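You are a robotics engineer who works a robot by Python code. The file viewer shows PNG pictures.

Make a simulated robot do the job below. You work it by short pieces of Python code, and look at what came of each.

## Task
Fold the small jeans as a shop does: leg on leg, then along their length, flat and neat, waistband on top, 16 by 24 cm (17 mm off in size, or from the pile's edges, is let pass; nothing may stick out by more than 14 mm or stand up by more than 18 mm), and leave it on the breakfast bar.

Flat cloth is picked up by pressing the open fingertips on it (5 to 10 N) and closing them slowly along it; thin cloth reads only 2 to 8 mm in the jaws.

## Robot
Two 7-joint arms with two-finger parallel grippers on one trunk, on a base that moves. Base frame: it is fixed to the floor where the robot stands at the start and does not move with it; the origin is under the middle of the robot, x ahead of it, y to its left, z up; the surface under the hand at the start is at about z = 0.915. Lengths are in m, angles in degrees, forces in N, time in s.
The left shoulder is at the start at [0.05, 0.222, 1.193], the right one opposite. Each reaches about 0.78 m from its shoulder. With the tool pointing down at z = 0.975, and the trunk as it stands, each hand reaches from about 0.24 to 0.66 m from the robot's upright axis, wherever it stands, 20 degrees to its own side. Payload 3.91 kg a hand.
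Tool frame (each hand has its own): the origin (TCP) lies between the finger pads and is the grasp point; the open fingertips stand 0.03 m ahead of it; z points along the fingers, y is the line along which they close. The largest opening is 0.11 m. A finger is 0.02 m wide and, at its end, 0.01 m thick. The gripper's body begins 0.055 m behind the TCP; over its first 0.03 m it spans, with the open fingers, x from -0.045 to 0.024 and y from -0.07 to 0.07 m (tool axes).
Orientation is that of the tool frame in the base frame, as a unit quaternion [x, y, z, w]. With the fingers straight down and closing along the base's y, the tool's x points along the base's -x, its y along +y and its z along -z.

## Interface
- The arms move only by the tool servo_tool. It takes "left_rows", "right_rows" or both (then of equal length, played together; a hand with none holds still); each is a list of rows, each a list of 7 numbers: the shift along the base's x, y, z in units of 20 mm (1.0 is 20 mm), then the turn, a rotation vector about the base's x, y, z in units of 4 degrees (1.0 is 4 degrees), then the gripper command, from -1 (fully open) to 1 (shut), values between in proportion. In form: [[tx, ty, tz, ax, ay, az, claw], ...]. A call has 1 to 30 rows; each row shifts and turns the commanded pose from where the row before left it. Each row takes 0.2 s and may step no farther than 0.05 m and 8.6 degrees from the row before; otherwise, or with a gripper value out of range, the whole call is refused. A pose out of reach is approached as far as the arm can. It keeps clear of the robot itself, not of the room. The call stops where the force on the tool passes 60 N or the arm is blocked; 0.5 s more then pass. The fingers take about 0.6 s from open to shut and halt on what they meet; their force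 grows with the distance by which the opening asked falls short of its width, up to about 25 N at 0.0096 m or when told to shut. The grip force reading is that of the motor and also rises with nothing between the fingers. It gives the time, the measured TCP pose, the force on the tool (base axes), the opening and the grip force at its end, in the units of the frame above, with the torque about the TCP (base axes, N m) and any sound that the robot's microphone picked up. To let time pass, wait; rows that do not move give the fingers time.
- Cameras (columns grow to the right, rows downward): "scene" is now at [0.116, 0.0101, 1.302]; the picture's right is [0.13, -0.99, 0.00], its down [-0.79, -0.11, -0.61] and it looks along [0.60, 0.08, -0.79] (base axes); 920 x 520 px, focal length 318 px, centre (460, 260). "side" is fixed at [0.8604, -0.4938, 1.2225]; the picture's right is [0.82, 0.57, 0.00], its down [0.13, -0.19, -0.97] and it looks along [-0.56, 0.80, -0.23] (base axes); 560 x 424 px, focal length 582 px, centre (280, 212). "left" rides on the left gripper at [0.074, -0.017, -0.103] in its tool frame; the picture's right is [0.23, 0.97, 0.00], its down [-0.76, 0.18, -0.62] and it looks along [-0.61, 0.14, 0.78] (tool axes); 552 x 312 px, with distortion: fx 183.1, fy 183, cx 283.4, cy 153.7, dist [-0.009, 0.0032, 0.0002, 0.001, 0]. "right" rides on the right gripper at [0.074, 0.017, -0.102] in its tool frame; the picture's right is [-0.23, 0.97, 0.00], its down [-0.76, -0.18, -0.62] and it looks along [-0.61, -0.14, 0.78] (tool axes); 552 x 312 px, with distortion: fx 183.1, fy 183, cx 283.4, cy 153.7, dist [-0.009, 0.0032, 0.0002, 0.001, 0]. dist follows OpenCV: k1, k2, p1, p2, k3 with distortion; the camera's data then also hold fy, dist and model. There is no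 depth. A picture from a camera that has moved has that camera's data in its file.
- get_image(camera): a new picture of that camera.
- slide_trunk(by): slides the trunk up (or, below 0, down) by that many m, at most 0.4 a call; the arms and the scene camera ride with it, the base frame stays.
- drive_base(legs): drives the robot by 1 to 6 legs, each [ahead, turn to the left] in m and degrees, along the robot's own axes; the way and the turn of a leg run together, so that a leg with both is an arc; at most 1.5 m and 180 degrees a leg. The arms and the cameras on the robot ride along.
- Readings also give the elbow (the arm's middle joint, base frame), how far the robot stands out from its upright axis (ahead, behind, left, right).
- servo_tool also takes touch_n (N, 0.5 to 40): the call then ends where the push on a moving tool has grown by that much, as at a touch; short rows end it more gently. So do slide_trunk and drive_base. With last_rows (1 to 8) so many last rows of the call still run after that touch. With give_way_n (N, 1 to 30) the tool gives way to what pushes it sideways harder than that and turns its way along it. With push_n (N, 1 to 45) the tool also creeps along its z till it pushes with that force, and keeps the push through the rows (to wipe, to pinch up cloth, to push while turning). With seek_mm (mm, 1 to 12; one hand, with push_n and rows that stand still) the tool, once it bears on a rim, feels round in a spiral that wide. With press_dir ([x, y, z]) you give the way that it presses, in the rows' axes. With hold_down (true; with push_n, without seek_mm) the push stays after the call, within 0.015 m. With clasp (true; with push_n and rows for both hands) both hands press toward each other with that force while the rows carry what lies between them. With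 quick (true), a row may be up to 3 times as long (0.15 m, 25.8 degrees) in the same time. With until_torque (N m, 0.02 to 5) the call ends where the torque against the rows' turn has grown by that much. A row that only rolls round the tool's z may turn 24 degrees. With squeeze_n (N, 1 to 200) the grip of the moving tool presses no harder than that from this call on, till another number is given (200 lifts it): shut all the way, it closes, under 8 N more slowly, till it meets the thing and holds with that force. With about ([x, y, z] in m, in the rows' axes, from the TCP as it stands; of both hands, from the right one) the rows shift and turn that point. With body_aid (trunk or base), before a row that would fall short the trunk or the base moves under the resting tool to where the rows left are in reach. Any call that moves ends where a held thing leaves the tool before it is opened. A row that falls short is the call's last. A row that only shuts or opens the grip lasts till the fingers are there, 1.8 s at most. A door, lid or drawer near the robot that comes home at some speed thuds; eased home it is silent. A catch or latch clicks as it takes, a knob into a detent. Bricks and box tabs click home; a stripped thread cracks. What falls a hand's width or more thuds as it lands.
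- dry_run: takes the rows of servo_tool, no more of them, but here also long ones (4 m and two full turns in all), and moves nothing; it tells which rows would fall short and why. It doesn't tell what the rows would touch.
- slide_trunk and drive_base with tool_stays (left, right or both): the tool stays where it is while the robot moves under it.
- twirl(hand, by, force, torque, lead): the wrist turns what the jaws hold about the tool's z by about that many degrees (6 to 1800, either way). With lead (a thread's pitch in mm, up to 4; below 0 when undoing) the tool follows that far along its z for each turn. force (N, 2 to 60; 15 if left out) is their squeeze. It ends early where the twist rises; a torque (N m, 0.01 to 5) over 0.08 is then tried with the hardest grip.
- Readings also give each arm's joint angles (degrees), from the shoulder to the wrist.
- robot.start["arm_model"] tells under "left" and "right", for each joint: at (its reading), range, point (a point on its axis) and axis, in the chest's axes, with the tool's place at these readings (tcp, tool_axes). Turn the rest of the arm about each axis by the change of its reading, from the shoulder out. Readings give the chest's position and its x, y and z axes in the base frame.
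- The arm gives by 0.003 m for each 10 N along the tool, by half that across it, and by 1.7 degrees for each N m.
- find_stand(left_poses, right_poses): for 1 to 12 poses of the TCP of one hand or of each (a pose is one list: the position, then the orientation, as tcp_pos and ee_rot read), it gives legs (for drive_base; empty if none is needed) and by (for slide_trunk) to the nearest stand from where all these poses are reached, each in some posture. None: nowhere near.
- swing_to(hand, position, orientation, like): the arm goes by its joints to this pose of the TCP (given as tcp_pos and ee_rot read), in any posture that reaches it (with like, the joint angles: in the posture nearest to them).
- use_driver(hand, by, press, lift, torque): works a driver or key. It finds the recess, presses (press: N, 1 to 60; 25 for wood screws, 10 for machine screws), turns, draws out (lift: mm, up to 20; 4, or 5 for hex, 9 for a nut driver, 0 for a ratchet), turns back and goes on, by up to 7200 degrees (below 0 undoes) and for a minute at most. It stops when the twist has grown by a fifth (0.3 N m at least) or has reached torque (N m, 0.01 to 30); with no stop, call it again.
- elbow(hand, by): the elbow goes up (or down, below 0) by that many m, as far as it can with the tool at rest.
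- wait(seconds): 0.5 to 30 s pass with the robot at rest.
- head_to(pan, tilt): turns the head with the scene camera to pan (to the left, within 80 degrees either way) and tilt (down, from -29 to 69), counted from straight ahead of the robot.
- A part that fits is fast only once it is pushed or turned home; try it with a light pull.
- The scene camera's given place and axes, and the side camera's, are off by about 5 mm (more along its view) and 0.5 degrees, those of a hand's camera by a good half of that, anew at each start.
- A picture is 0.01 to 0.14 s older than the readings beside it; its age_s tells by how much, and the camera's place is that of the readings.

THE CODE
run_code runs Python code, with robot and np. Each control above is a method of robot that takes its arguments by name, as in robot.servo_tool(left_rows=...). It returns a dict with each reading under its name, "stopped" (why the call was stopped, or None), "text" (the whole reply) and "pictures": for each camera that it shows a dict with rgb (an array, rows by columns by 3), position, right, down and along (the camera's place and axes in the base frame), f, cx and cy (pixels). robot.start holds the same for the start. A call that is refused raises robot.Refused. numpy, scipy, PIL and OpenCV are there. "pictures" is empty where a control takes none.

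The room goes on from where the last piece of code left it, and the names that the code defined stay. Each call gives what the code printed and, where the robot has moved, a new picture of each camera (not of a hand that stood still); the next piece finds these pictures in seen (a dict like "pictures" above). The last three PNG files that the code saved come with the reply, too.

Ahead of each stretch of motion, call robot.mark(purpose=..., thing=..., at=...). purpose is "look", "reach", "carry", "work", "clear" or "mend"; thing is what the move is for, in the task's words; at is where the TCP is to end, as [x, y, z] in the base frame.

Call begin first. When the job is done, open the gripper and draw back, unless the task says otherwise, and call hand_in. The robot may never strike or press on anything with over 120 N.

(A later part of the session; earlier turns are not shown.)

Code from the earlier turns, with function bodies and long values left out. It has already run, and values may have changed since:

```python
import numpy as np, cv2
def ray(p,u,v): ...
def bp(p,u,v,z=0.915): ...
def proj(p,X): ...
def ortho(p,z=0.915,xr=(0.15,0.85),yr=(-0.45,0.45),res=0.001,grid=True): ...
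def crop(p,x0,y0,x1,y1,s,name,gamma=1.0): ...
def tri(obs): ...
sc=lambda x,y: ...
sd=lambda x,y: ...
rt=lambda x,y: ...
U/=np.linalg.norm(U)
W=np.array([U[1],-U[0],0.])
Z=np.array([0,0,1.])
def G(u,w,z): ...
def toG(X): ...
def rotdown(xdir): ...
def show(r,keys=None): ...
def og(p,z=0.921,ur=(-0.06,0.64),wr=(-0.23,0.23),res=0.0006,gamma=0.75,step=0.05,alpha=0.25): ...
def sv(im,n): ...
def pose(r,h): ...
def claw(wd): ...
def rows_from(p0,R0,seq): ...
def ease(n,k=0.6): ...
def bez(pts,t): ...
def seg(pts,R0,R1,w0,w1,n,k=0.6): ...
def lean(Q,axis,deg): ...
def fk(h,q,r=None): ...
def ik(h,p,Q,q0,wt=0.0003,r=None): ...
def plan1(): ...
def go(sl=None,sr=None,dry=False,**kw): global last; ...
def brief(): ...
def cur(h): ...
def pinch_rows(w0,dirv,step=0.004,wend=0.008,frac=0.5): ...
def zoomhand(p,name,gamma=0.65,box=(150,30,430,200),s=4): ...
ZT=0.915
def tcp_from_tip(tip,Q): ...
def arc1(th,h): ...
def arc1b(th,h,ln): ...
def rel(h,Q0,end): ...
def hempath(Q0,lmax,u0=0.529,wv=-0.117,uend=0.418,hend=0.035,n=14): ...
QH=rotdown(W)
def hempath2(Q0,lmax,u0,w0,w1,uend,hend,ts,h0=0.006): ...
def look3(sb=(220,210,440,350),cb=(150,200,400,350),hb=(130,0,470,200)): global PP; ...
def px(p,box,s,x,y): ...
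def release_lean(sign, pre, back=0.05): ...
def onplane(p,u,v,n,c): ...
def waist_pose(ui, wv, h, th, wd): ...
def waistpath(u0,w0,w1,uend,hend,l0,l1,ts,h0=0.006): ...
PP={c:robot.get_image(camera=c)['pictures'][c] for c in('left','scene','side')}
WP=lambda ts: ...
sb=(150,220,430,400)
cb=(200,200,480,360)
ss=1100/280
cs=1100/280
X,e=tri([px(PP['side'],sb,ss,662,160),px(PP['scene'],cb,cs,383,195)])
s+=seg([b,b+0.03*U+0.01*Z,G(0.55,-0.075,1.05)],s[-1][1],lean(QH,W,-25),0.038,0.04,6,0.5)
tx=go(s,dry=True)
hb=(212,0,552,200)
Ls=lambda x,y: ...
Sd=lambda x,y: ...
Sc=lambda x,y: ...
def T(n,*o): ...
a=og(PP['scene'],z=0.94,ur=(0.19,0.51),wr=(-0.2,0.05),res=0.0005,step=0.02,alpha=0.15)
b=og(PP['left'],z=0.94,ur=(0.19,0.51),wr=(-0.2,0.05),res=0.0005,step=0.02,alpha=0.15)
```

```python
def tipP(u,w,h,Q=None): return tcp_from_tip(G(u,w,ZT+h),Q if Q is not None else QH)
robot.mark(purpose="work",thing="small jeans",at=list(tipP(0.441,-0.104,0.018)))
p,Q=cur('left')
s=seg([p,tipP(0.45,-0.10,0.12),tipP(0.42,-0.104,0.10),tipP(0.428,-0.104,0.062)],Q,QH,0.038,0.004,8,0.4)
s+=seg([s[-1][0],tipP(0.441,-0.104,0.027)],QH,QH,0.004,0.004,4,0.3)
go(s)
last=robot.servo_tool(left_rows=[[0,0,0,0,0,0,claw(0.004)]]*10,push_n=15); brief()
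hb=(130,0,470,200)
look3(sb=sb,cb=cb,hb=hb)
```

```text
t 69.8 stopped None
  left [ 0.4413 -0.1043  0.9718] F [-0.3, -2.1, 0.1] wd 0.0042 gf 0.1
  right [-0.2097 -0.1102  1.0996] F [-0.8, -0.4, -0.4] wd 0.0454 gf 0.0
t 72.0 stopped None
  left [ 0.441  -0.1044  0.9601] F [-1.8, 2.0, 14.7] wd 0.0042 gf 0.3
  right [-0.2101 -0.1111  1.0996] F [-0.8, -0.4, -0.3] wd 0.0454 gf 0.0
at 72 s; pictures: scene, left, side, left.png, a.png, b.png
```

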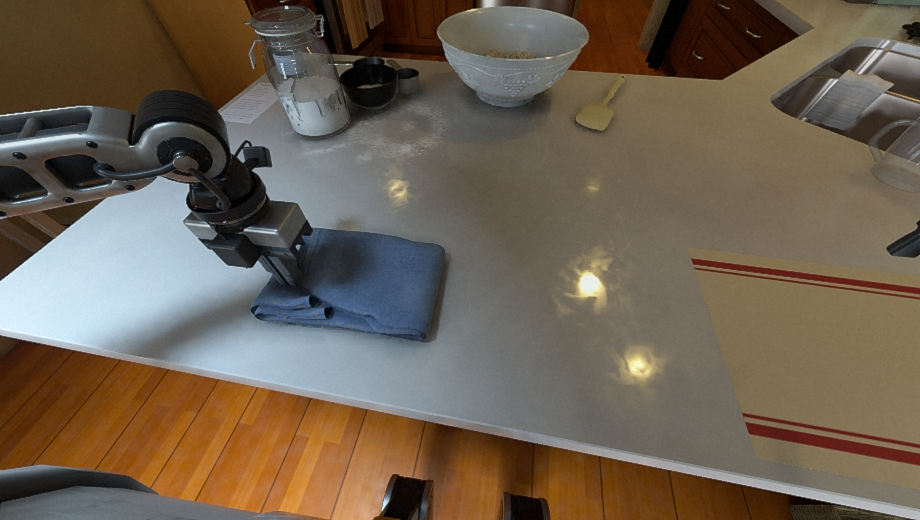

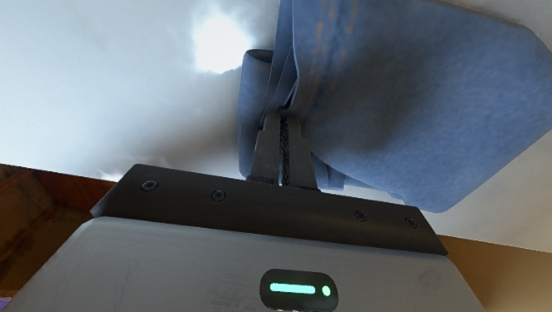

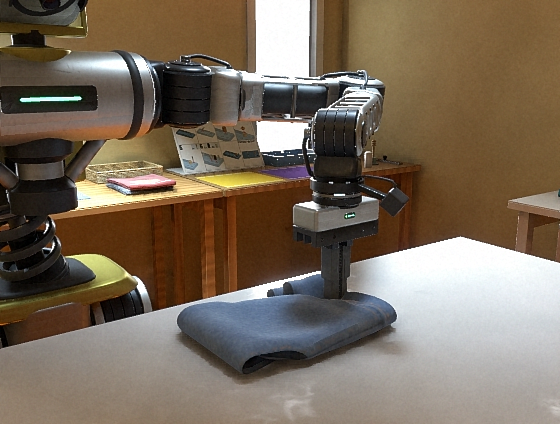

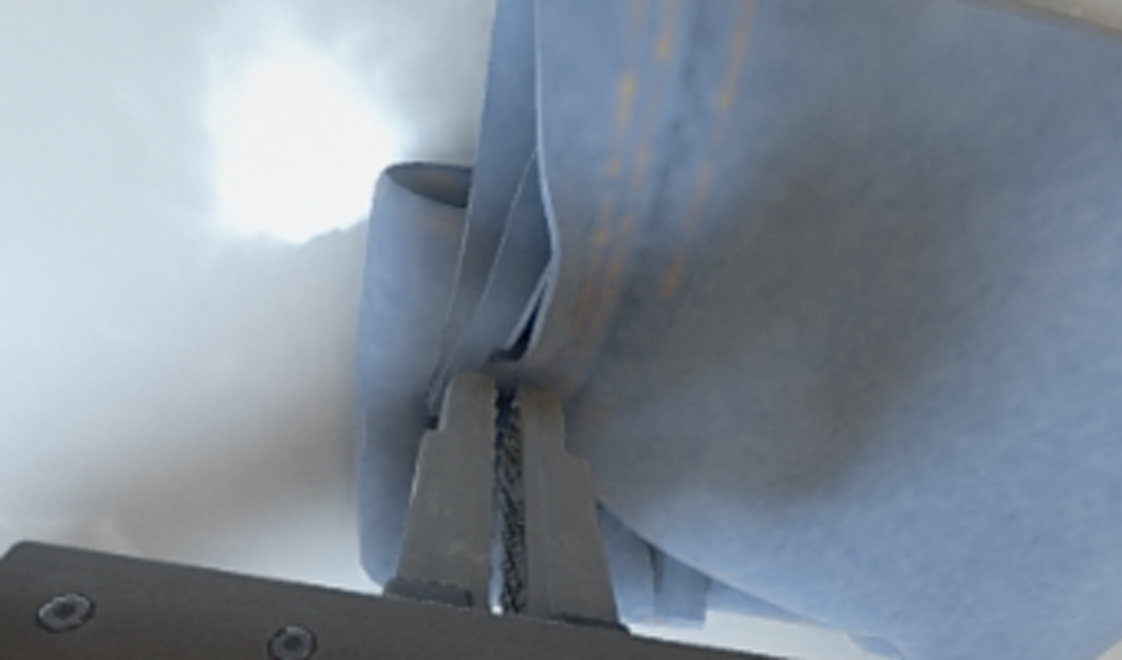

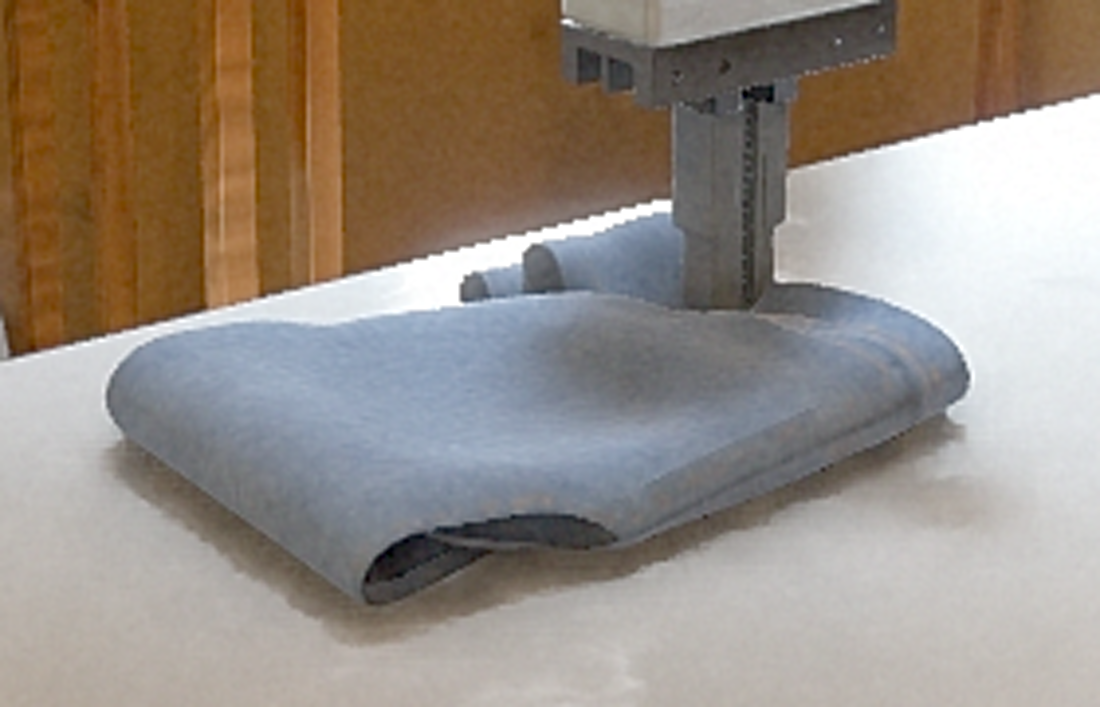

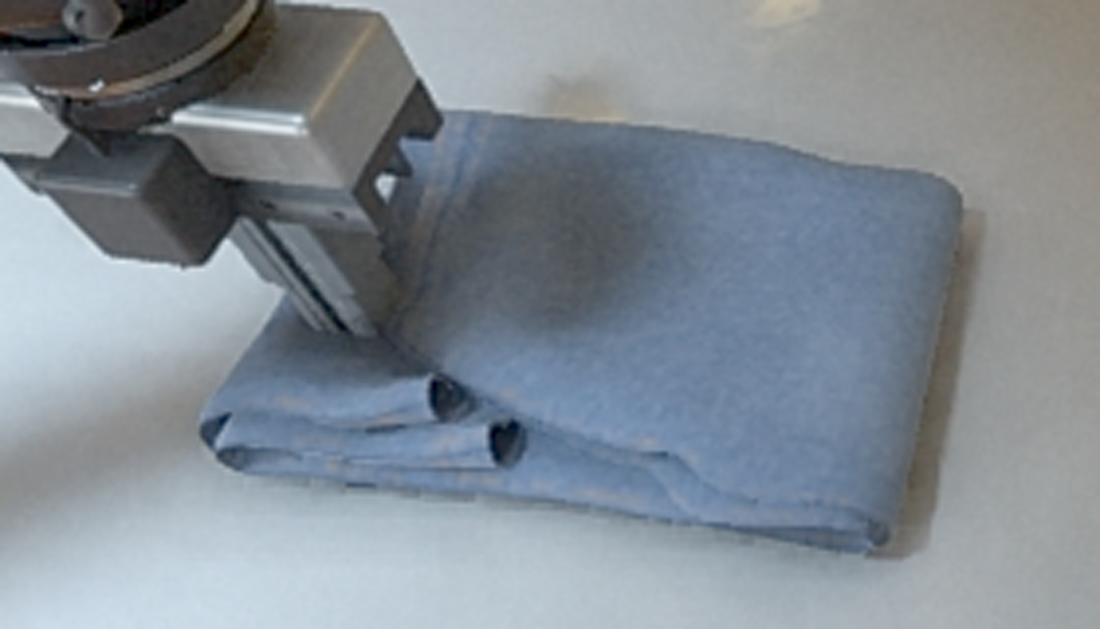

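```python
last=robot.wait(seconds=4); brief()
robot.mark(purpose="clear",thing="small jeans",at=list(tipP(0.455,-0.085,0.085)))
p,Q=cur('left')
go(seg([p,tipP(0.443,-0.104,0.06),tipP(0.455,-0.085,0.085)],Q,QH,0.004,0.004,5,0.5))
look3(sb=sb,cb=cb,hb=hb)
```

```text
t 76.1 stopped None
  left [ 0.441  -0.1043  0.9601] F [-1.9, 2.0, 14.5] wd 0.0042 gf 0.1
  right [-0.2101 -0.1111  1.0998] F [-0.7, -0.3, -0.4] wd 0.0454 gf 0.0
t 77.6 stopped None
  left [ 0.4551 -0.0851  1.0242] F [-1.9, 0.5, -2.2] wd 0.0042 gf 0.0
  right [-0.2096 -0.1102  1.0998] F [-0.4, -2.4, -1.2] wd 0.0454 gf 0.1
at 78 s; pictures: scene, left, side, left.png, a.png, b.png
```

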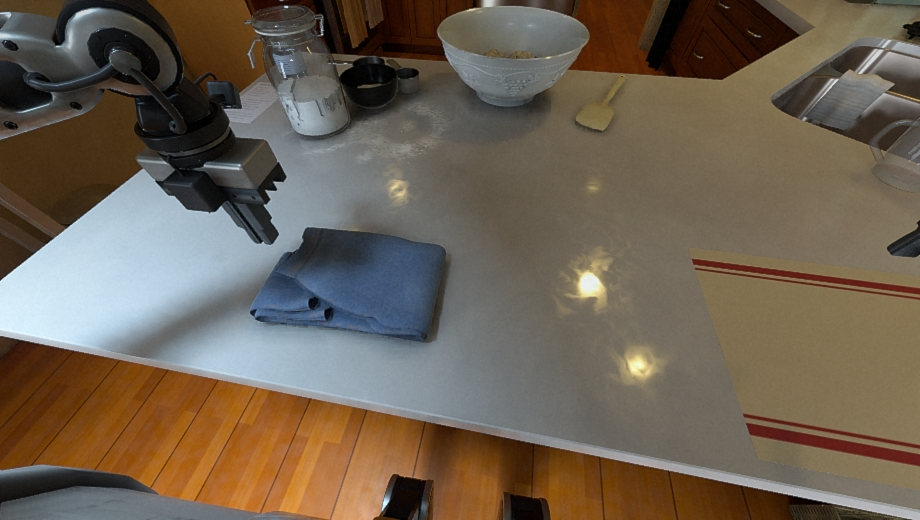

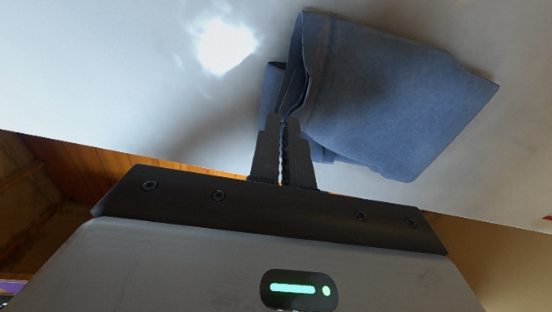

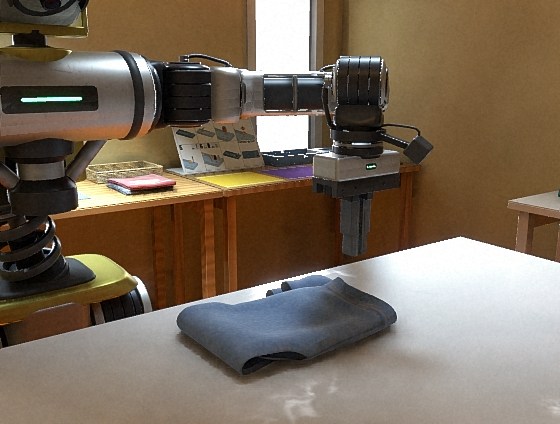

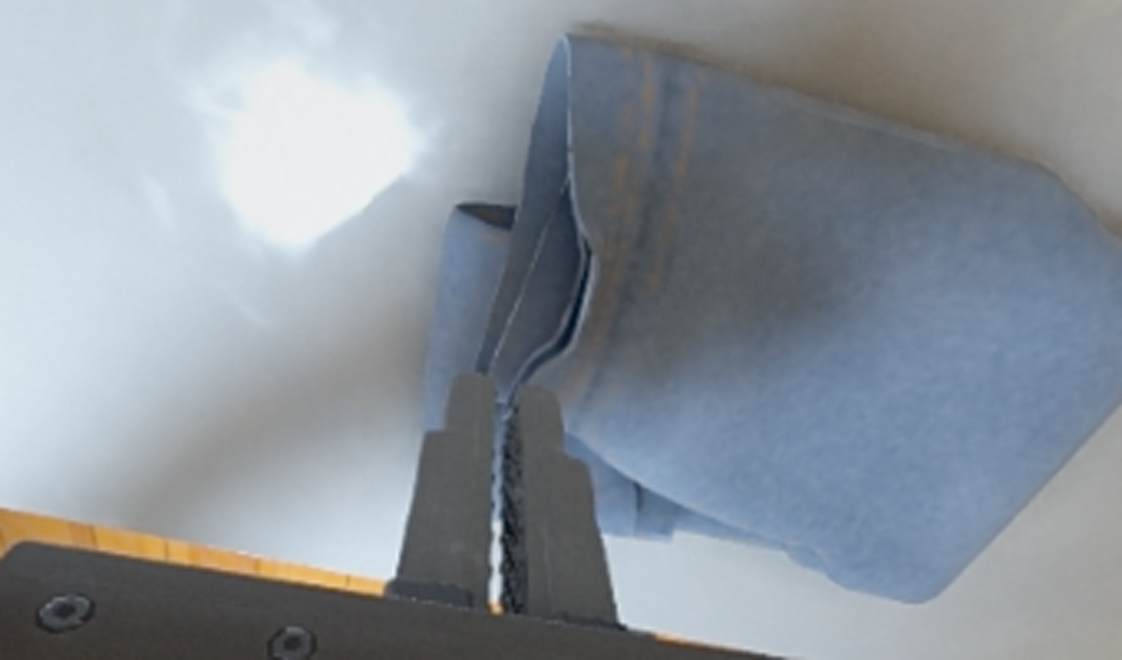

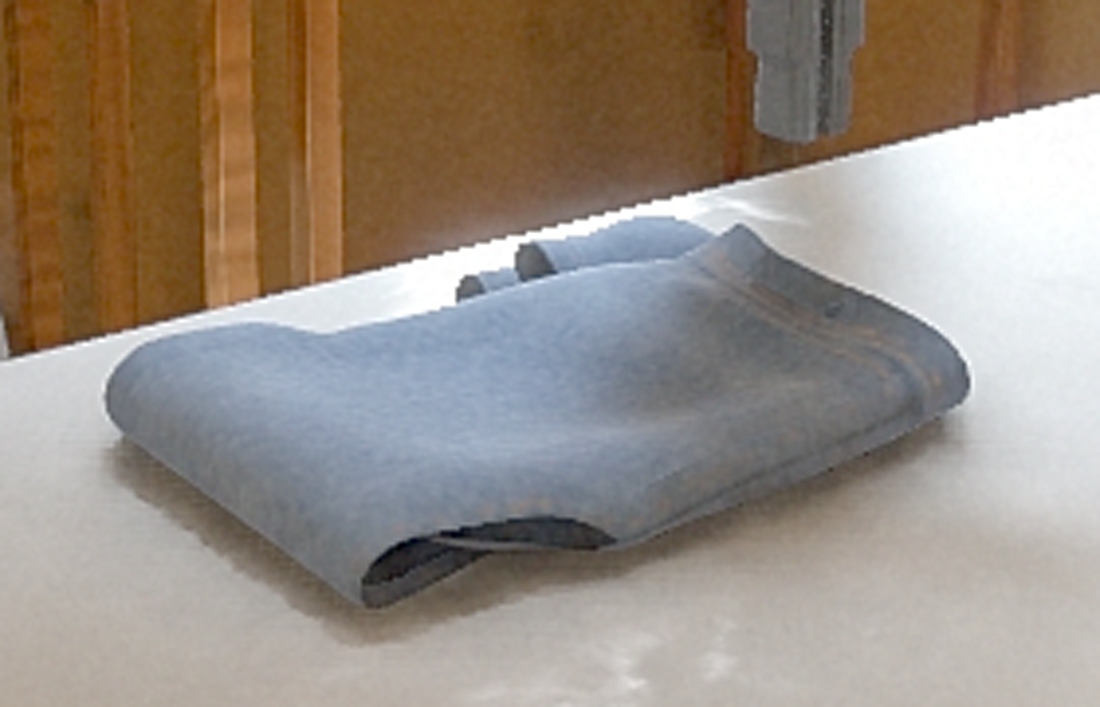

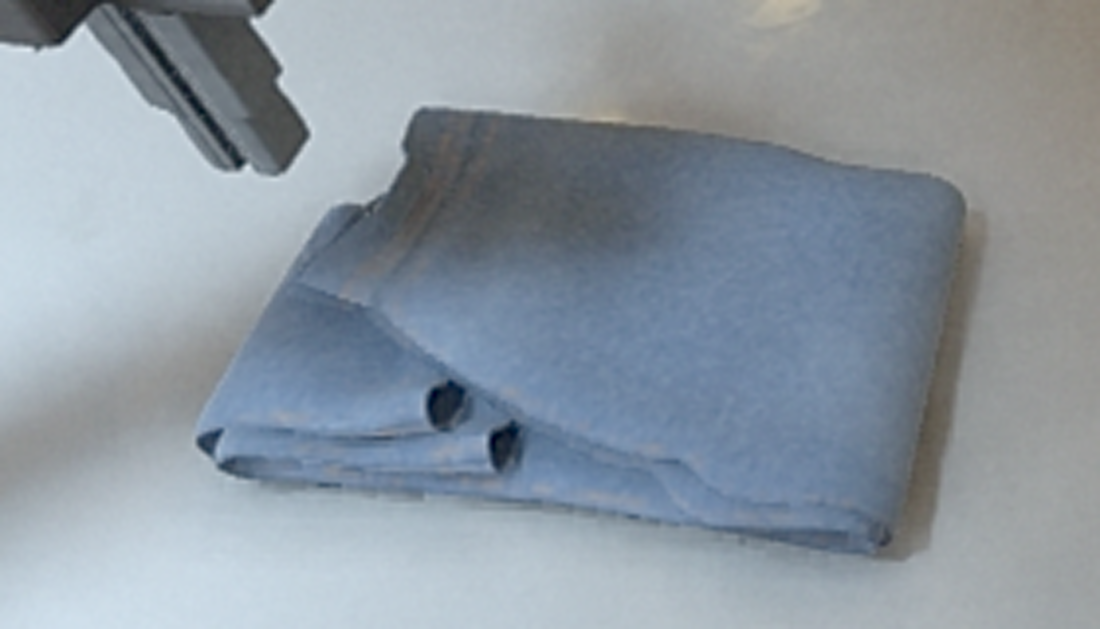

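```python
T('upper near corner',Sd(741,224),Sc(305,268))
T('waist far corner',Sd(970,382),Ls(566,36),Sc(415,112))
T('lip kink',Ls(592,252),Sc(404,160),Sd(865,295))
T('lip kink2',Ls(570,345),Sc(372,212),Sd(790,262))
T('hem mouth',Sd(530,243),Sc(426,400))
T('hip',Sd(265,322),Sc(690,465))
T('hem apex',Ls(457,209),Sc(335,208))
for n,xy,w in (('hem loop near',(655,216),-0.158),('waist fold near',(190,325),-0.163),('near edge mid',(330,333),-0.155),('near edge .38',(570,268),-0.13),('waist fold far',(420,520),-0.028),('crotch top',(560,505),-0.022),('centre fold top',(800,405),-0.018),('corner',(741,224),-0.105)):
    g=onplane(*Sd(*xy),W,w); print(n,g[:2].round(3),round(g[2]-ZT,4))
```

```text
upper near corner      u=0.4477 w=-0.1119 h=0.0416 [[0.0, -0.0], [-0.0, -0.0]]
waist far corner       u=0.4590 w=-0.0138 h=0.0147 [[2.1, -0.6], [-2.7, 4.9], [2.6, -0.5]]
lip kink               u=0.4415 w=-0.0531 h=0.0350 [[-2.9, -2.4], [0.2, -1.6], [-3.4, 0.2]]
lip kink2              u=0.4387 w=-0.0812 h=0.0383 [[-1.9, -0.1], [0.5, -1.2], [-1.4, 0.4]]
hem mouth              u=0.3878 w=-0.1529 h=0.0364 [[0.2, -0.2], [0.1, 0.1]]
hip                    u=0.2936 w=-0.1635 h=0.0304 [[4.0, -2.4], [3.8, 2.7]]
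hem apex               u=0.4785 w=-0.0597 h=0.0050 [[-0.8, 0.5], [0.7, -0.2]]
hem loop near [ 0.449 -0.158] 0.0314
waist fold near [ 0.26  -0.163] 0.0347
near edge mid [ 0.307 -0.155] 0.0229
near edge .38 [ 0.387 -0.13 ] 0.0342
waist fold far [ 0.252 -0.028] 0.0244
crotch top [ 0.295 -0.022] 0.018
centre fold top [ 0.384 -0.018] 0.0251
corner [ 0.441 -0.105] 0.045
at 78 s; pictures: none, as the robot has not moved
```

```python
def pat(u,w,wd,via,n=6,force=20,hold=14,slant=0.005,hpre=0.024):
    robot.mark(purpose="work",thing="small jeans",at=list(tipP(u,w,0.014)))
    p,Q=cur('left'); w0=last['left_width']
    s=seg([p]+via+[tipP(u-slant,w,0.048)],Q,QH,w0,wd,n,0.3)
    s+=seg([s[-1][0],tipP(u,w,hpre)],QH,QH,wd,wd,3,0.3)
    go(s)
    r=robot.servo_tool(left_rows=[[0,0,0,0,0,0,claw(wd)]]*hold,push_n=force)
    globals()['last']=r; brief()
pat(0.453,-0.073,0.004,[],n=3,slant=0.008)
pat(0.457,-0.108,0.004,[tipP(0.453,-0.073,0.06),tipP(0.452,-0.10,0.065)],n=5)
look3(sb=sb,cb=cb,hb=hb)
```

```text
t 79.1 stopped None
  left [ 0.4536 -0.0733  0.9689] F [-0.9, -0.2, 1.2] wd 0.0042 gf 0.2
  right [-0.2097 -0.1102  1.0997] F [-0.4, -2.5, -1.1] wd 0.0454 gf 0.0
t 82.2 stopped None
  left [ 0.4534 -0.073   0.9592] F [-1.7, 1.6, 19.6] wd 0.0038 gf 0.0
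  right [-0.2103 -0.1112  1.0997] F [-0.3, -2.5, -1.2] wd 0.0454 gf 0.2
t 84.8 stopped None
  left [ 0.4577 -0.1081  0.9616] F [-1.4, 0.1, 4.2] wd 0.0038 gf 0.0
  right [-0.2096 -0.1105  1.0997] F [0.3, -0.2, -0.2] wd 0.0454 gf 0.1
t 87.8 stopped None
  left [ 0.4576 -0.108   0.9585] F [-3.5, 1.6, 19.8] wd 0.0035 gf 0.2
  right [-0.2102 -0.1114  1.0997] F [0.3, -0.2, -0.1] wd 0.0454 gf 0.0
at 89 s; pictures: scene, left, side, left.png, a.png, b.png
```

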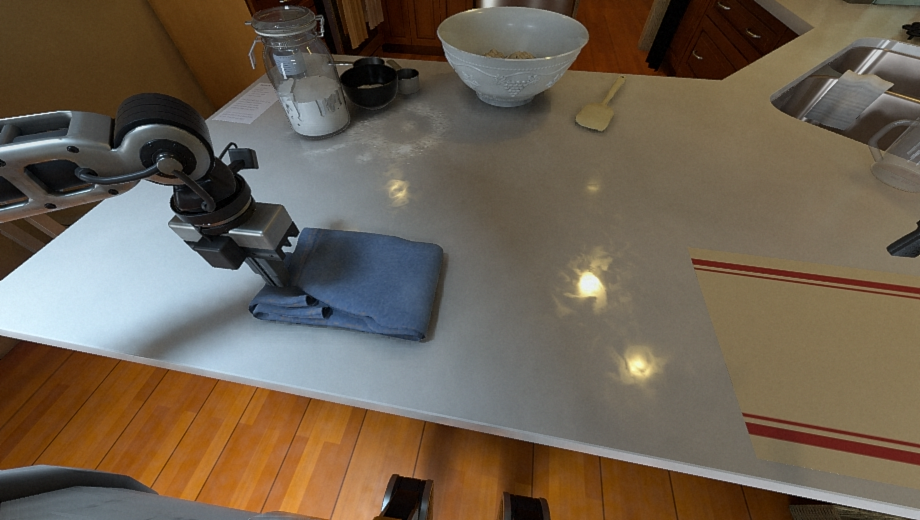

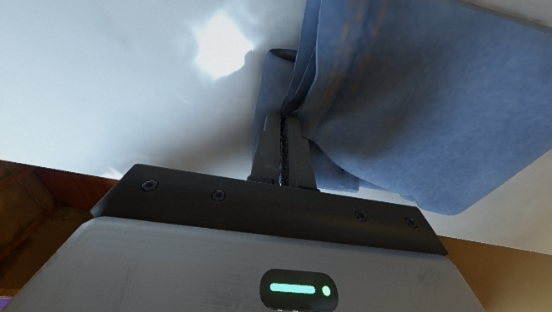

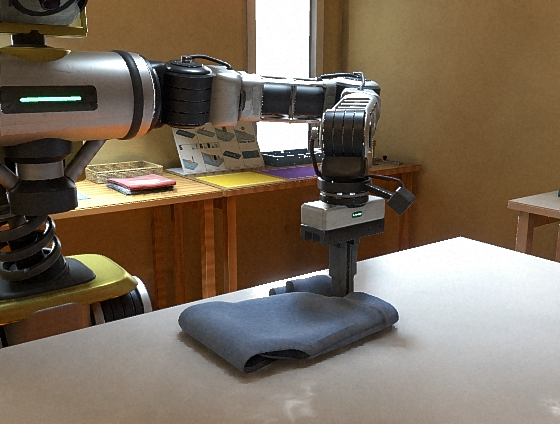

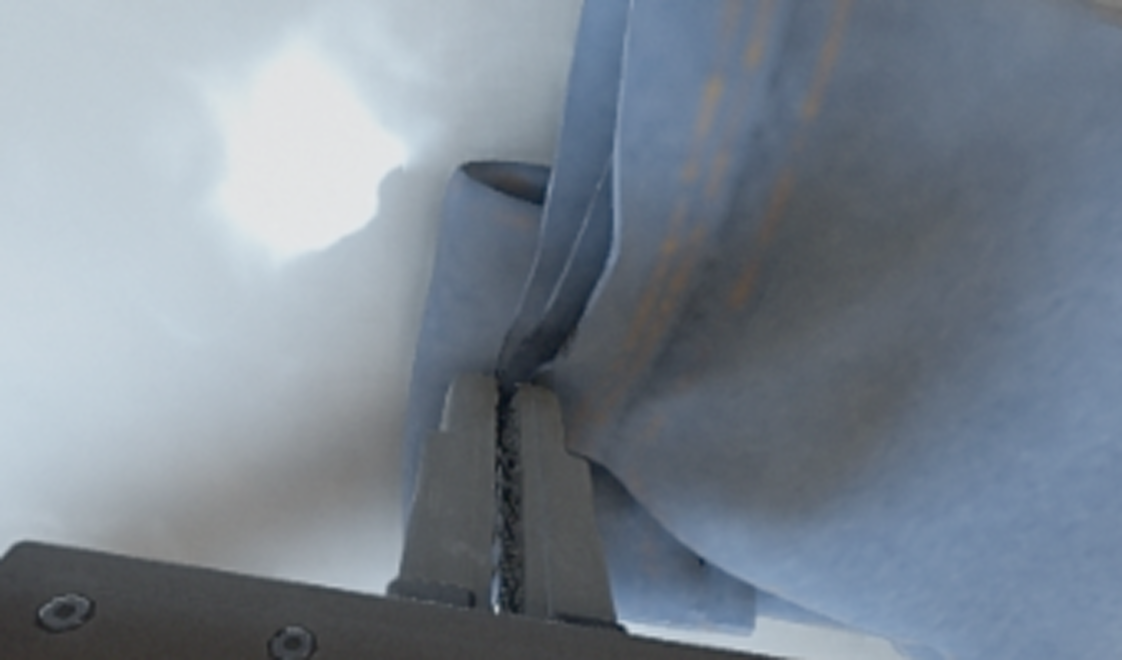

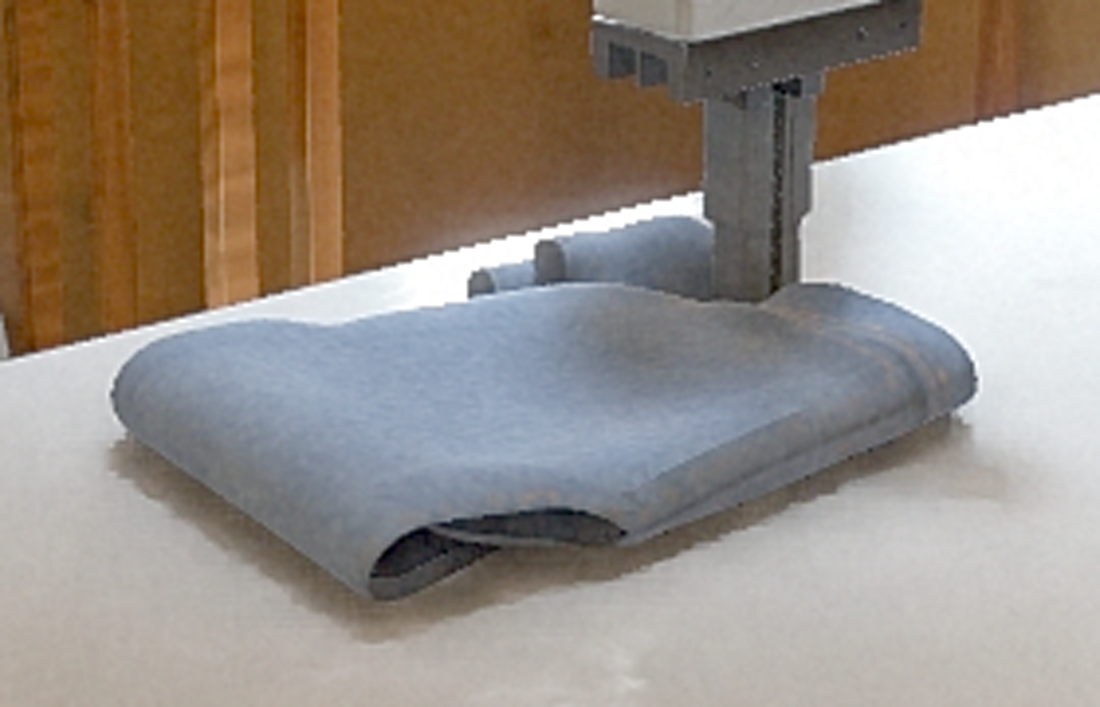

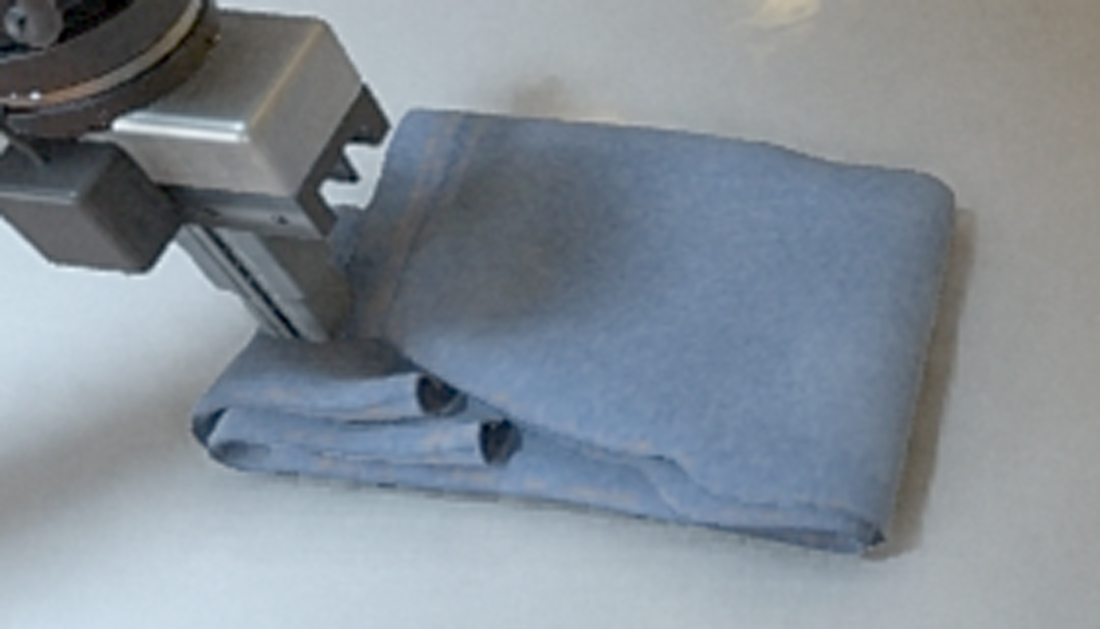

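```python
def unpush(seq):
    # the aim sits deeper than the measured pose by the arm's give
    dz=0.00033*max(0,last['left_wrist_force'][2]); return [(p+dz*Z,Q,c) for p,Q,c in seq]
robot.mark(purpose="work",thing="small jeans",at=list(tipP(0.428,-0.156,0.012)))
p,Q=cur('left')
s=seg([p,tipP(0.457,-0.108,0.06),tipP(0.445,-0.125,0.062)],Q,QH,0.004,0.004,3,0.1)
s+=seg([s[-1][0],tipP(0.428,-0.156,0.066),tipP(0.428,-0.156,0.05)],QH,QH,0.004,0.064,4,0.1)
s+=seg([s[-1][0],tipP(0.428,-0.156,0.022)],QH,QH,0.064,0.064,3,0.3)
go(unpush(s))
last=robot.servo_tool(left_rows=[[0,0,0,0,0,0,claw(0.064)]]*14,push_n=20); brief()
robot.mark(purpose="clear",thing="small jeans",at=list(tipP(0.53,-0.10,0.10)))
p,Q=cur('left')
go(unpush(seg([p,tipP(0.428,-0.156,0.09),tipP(0.53,-0.10,0.10,lean(QH,W,-20))],Q,lean(QH,W,-20),0.064,0.064,8,0.5)))
hb=(212,0,552,200)
look3(sb=sb,cb=cb,hb=hb)
```

```text
t 91.3 stopped None
  left [ 0.4274 -0.1567  0.965 ] F [-1.7, -0.7, 0.4] wd 0.0637 gf 0.0
  right [-0.2096 -0.1102  1.0997] F [0.4, 0.2, -1.1] wd 0.0454 gf 0.0
t 94.4 stopped None
  left [ 0.4269 -0.1565  0.954 ] F [-3.1, 0.0, 18.5] wd 0.0637 gf 0.0
  right [-0.2104 -0.1112  1.0996] F [0.3, 0.1, -1.1] wd 0.0454 gf 0.1
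t 96.4 stopped None
  left [ 0.5415 -0.0995  1.0415] F [-0.6, 0.0, -1.8] wd 0.0637 gf 0.2
  right [-0.2096 -0.1101  1.0997] F [0.7, -0.5, -1.4] wd 0.0454 gf 0.1
at 96 s; pictures: scene, left, side, left.png, a.png, b.png
```

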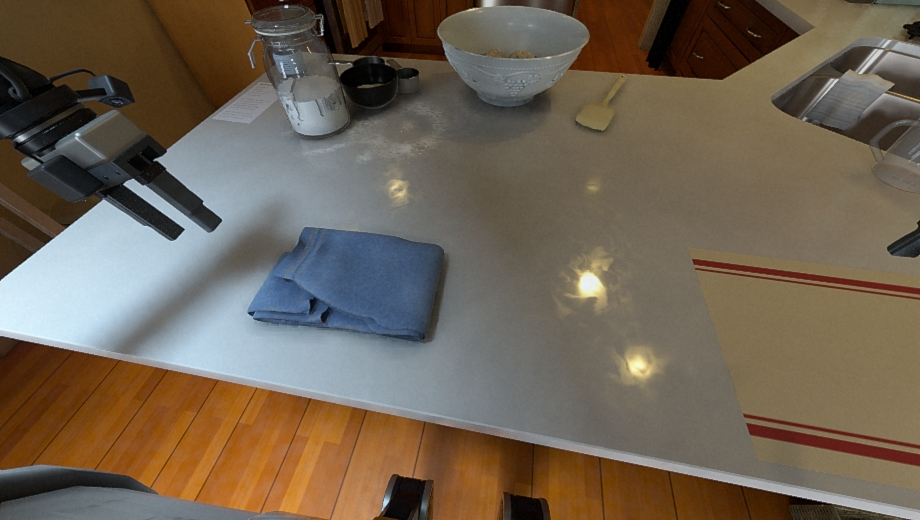

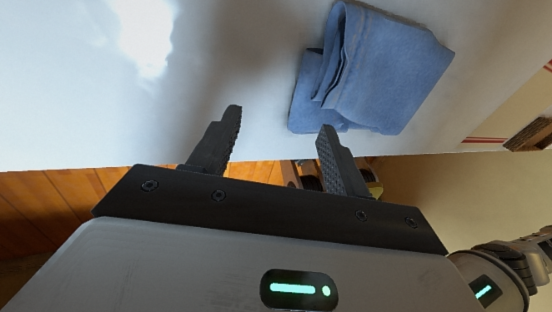

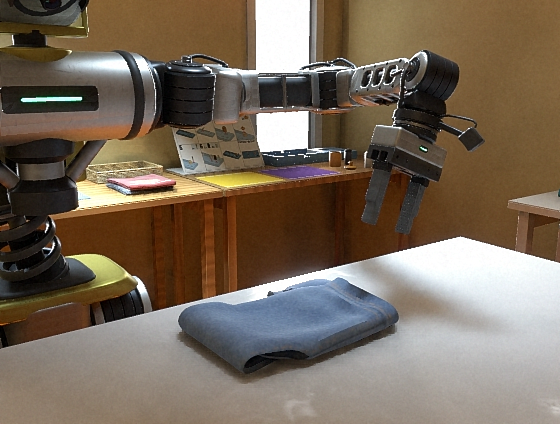

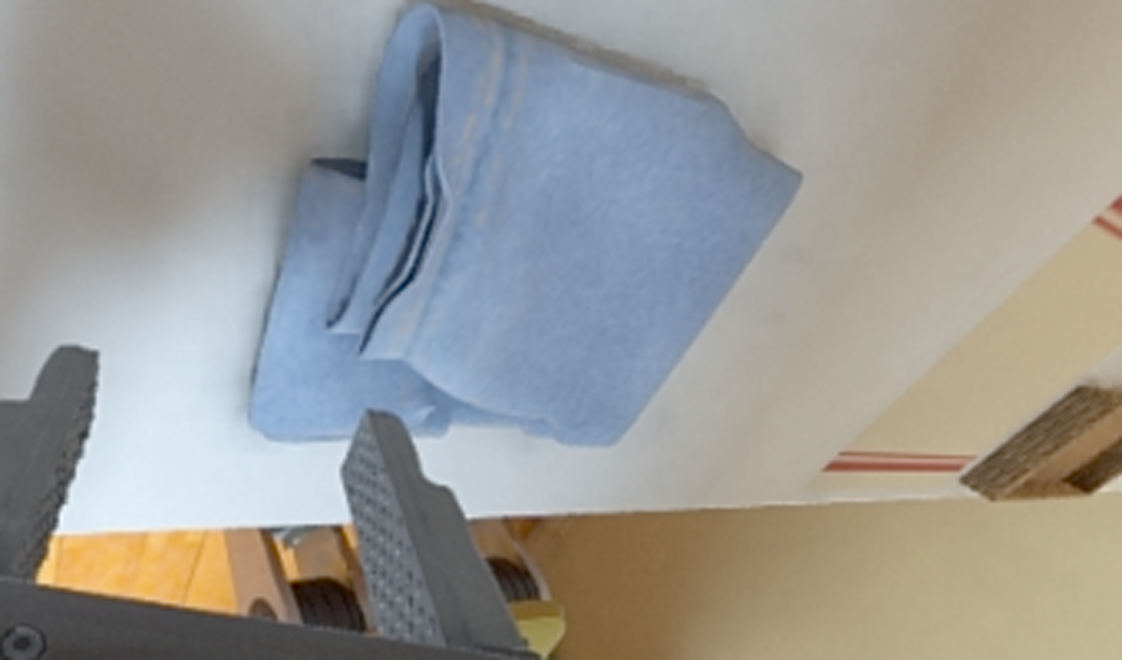

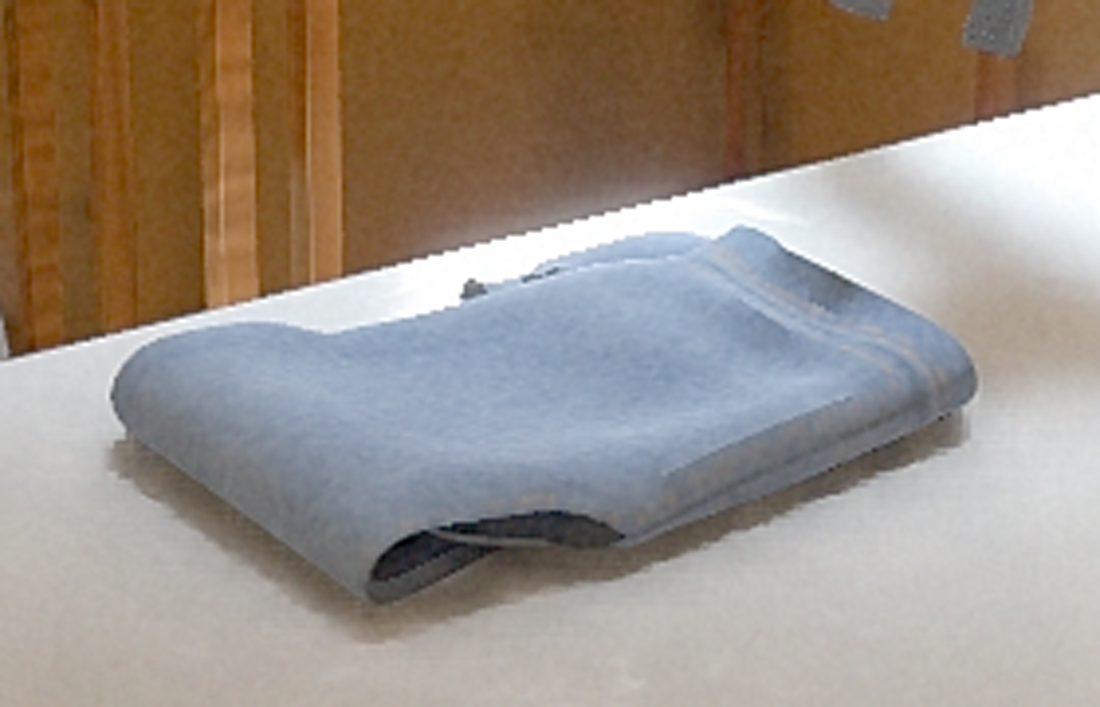

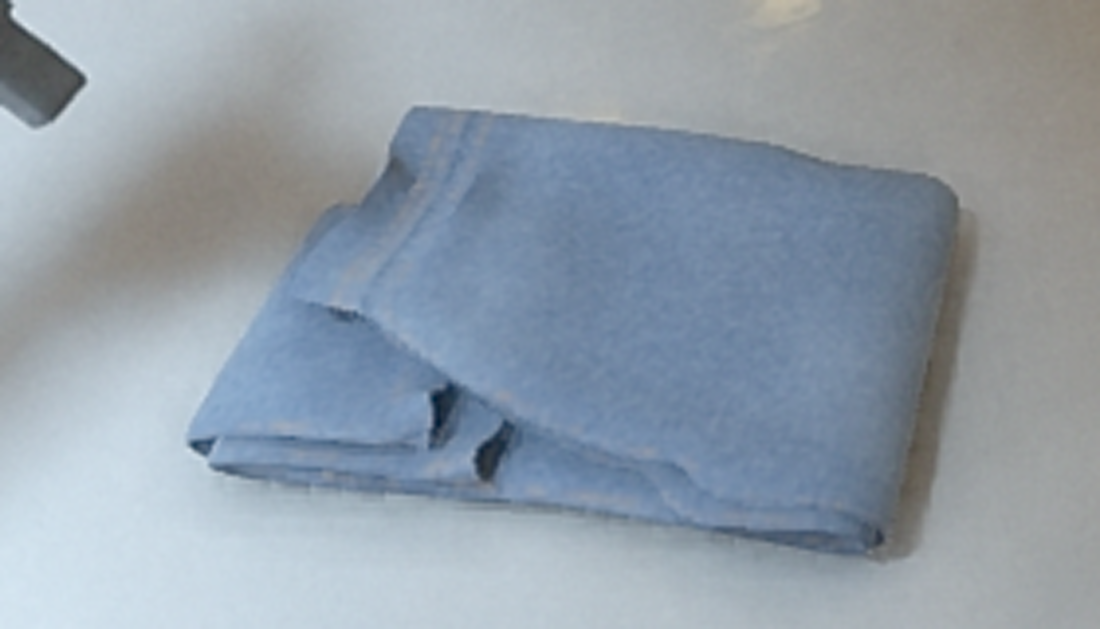

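```python
T('near apex',Sd(111,398),Sc(887,535))
T('far apex',Sd(366,588),Sc(958,203))
T('waist far corner',Sd(977,380),Ls(430,4),Sc(411,110))
T('upper near corner',Sd(739,226),Sc(297,293),Ls(361,356))
T('upper near corner2',Sc(297,293),Ls(361,356))
T('upper near corner3',Sd(739,226),Ls(361,356))
T('lip',Ls(447,200),Sc(388,165),Sd(860,291))
T('hem apex far',Ls(312,162),Sc(330,210))
T('hem apex near',Ls(252,425),Sc(188,437))
T('crotch',Sd(625,540),Ls(715,97))
for n,xy,w in (('hem loop near',(665,232),-0.158),('waist fold near',(200,325),-0.163),('near edge mid',(335,333),-0.155),('near edge .38',(580,267),-0.135),('waist fold far',(420,515),-0.028),('crotch top',(560,495),-0.022),('centre fold top',(800,405),-0.018),('corner',(741,226),-0.115)):
    g=onplane(*Sd(*xy),W,w); print(n,g[:2].round(3),round(g[2]-ZT,4))
a=og(PP['scene'],z=0.935,ur=(0.19,0.51),wr=(-0.2,0.05),res=0.0005,step=0.02,alpha=0.15)
b=og(PP['left'],z=0.935,ur=(0.19,0.51),wr=(-0.2,0.05),res=0.0005,step=0.02,alpha=0.15)
sv(np.hstack([a,b]),'a.png')
# plane-sweep stereo, scene against side and left, for the top's height
def gray(p,z): return cv2.cvtColor(og(p,z=z,ur=(0.22,0.49),wr=(-0.18,0.0),res=0.001,gamma=1,alpha=0,step=10),cv2.COLOR_RGB2GRAY).astype(np.float32)
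acc={c:np.mean([robot.get_image(camera=c)['pictures'][c]['rgb'].astype(np.float32) for i in range(6)],0) for c in('scene','left','side')}
PA={c:{**PP[c],'rgb':acc[c].astype(np.uint8)} for c in acc}
crop(PA['side'],165,265,410,385,5,'b.png',0.7)
```

```text
near apex              u=0.2352 w=-0.1688 h=0.0150 [[0.5, -0.3], [0.4, 0.3]]
far apex               u=0.2363 w=-0.0288 h=0.0100 [[1.0, -0.6], [0.6, 0.4]]
waist far corner       u=0.4616 w=-0.0131 h=0.0152 [[2.2, -0.8], [-2.5, 4.5], [2.2, -0.6]]
upper near corner      u=0.4516 w=-0.1164 h=0.0358 [[0.2, 2.0], [-0.4, -1.4], [0.0, 2.1]]
upper near corner2     u=0.4514 w=-0.1159 h=0.0330 [[0.9, -0.6], [-0.8, 0.7]]
upper near corner3     u=0.4521 w=-0.1150 h=0.0374 [[1.3, 1.1], [0.7, 1.7]]
lip                    u=0.4455 w=-0.0561 h=0.0352 [[-2.3, -0.1], [0.7, -1.6], [-1.6, -0.4]]
hem apex far           u=0.4803 w=-0.0592 h=0.0046 [[-1.4, 1.4], [1.1, -0.9]]
hem apex near          u=0.4769 w=-0.1634 h=0.0102 [[-0.6, 0.7], [1.0, -0.5]]
crotch                 u=0.3091 w=-0.0077 h=0.0076 [[1.5, 1.1], [0.3, 1.6]]
hem loop near [ 0.454 -0.158] 0.0242
waist fold near [ 0.264 -0.163] 0.0338
near edge mid [ 0.309 -0.155] 0.0224
near edge .38 [ 0.395 -0.135] 0.0312
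waist fold far [ 0.252 -0.028] 0.0259
crotch top [ 0.295 -0.022] 0.021
centre fold top [ 0.384 -0.018] 0.0251
corner [ 0.451 -0.115] 0.0393
at 96 s; pictures: a.png, b.png
```

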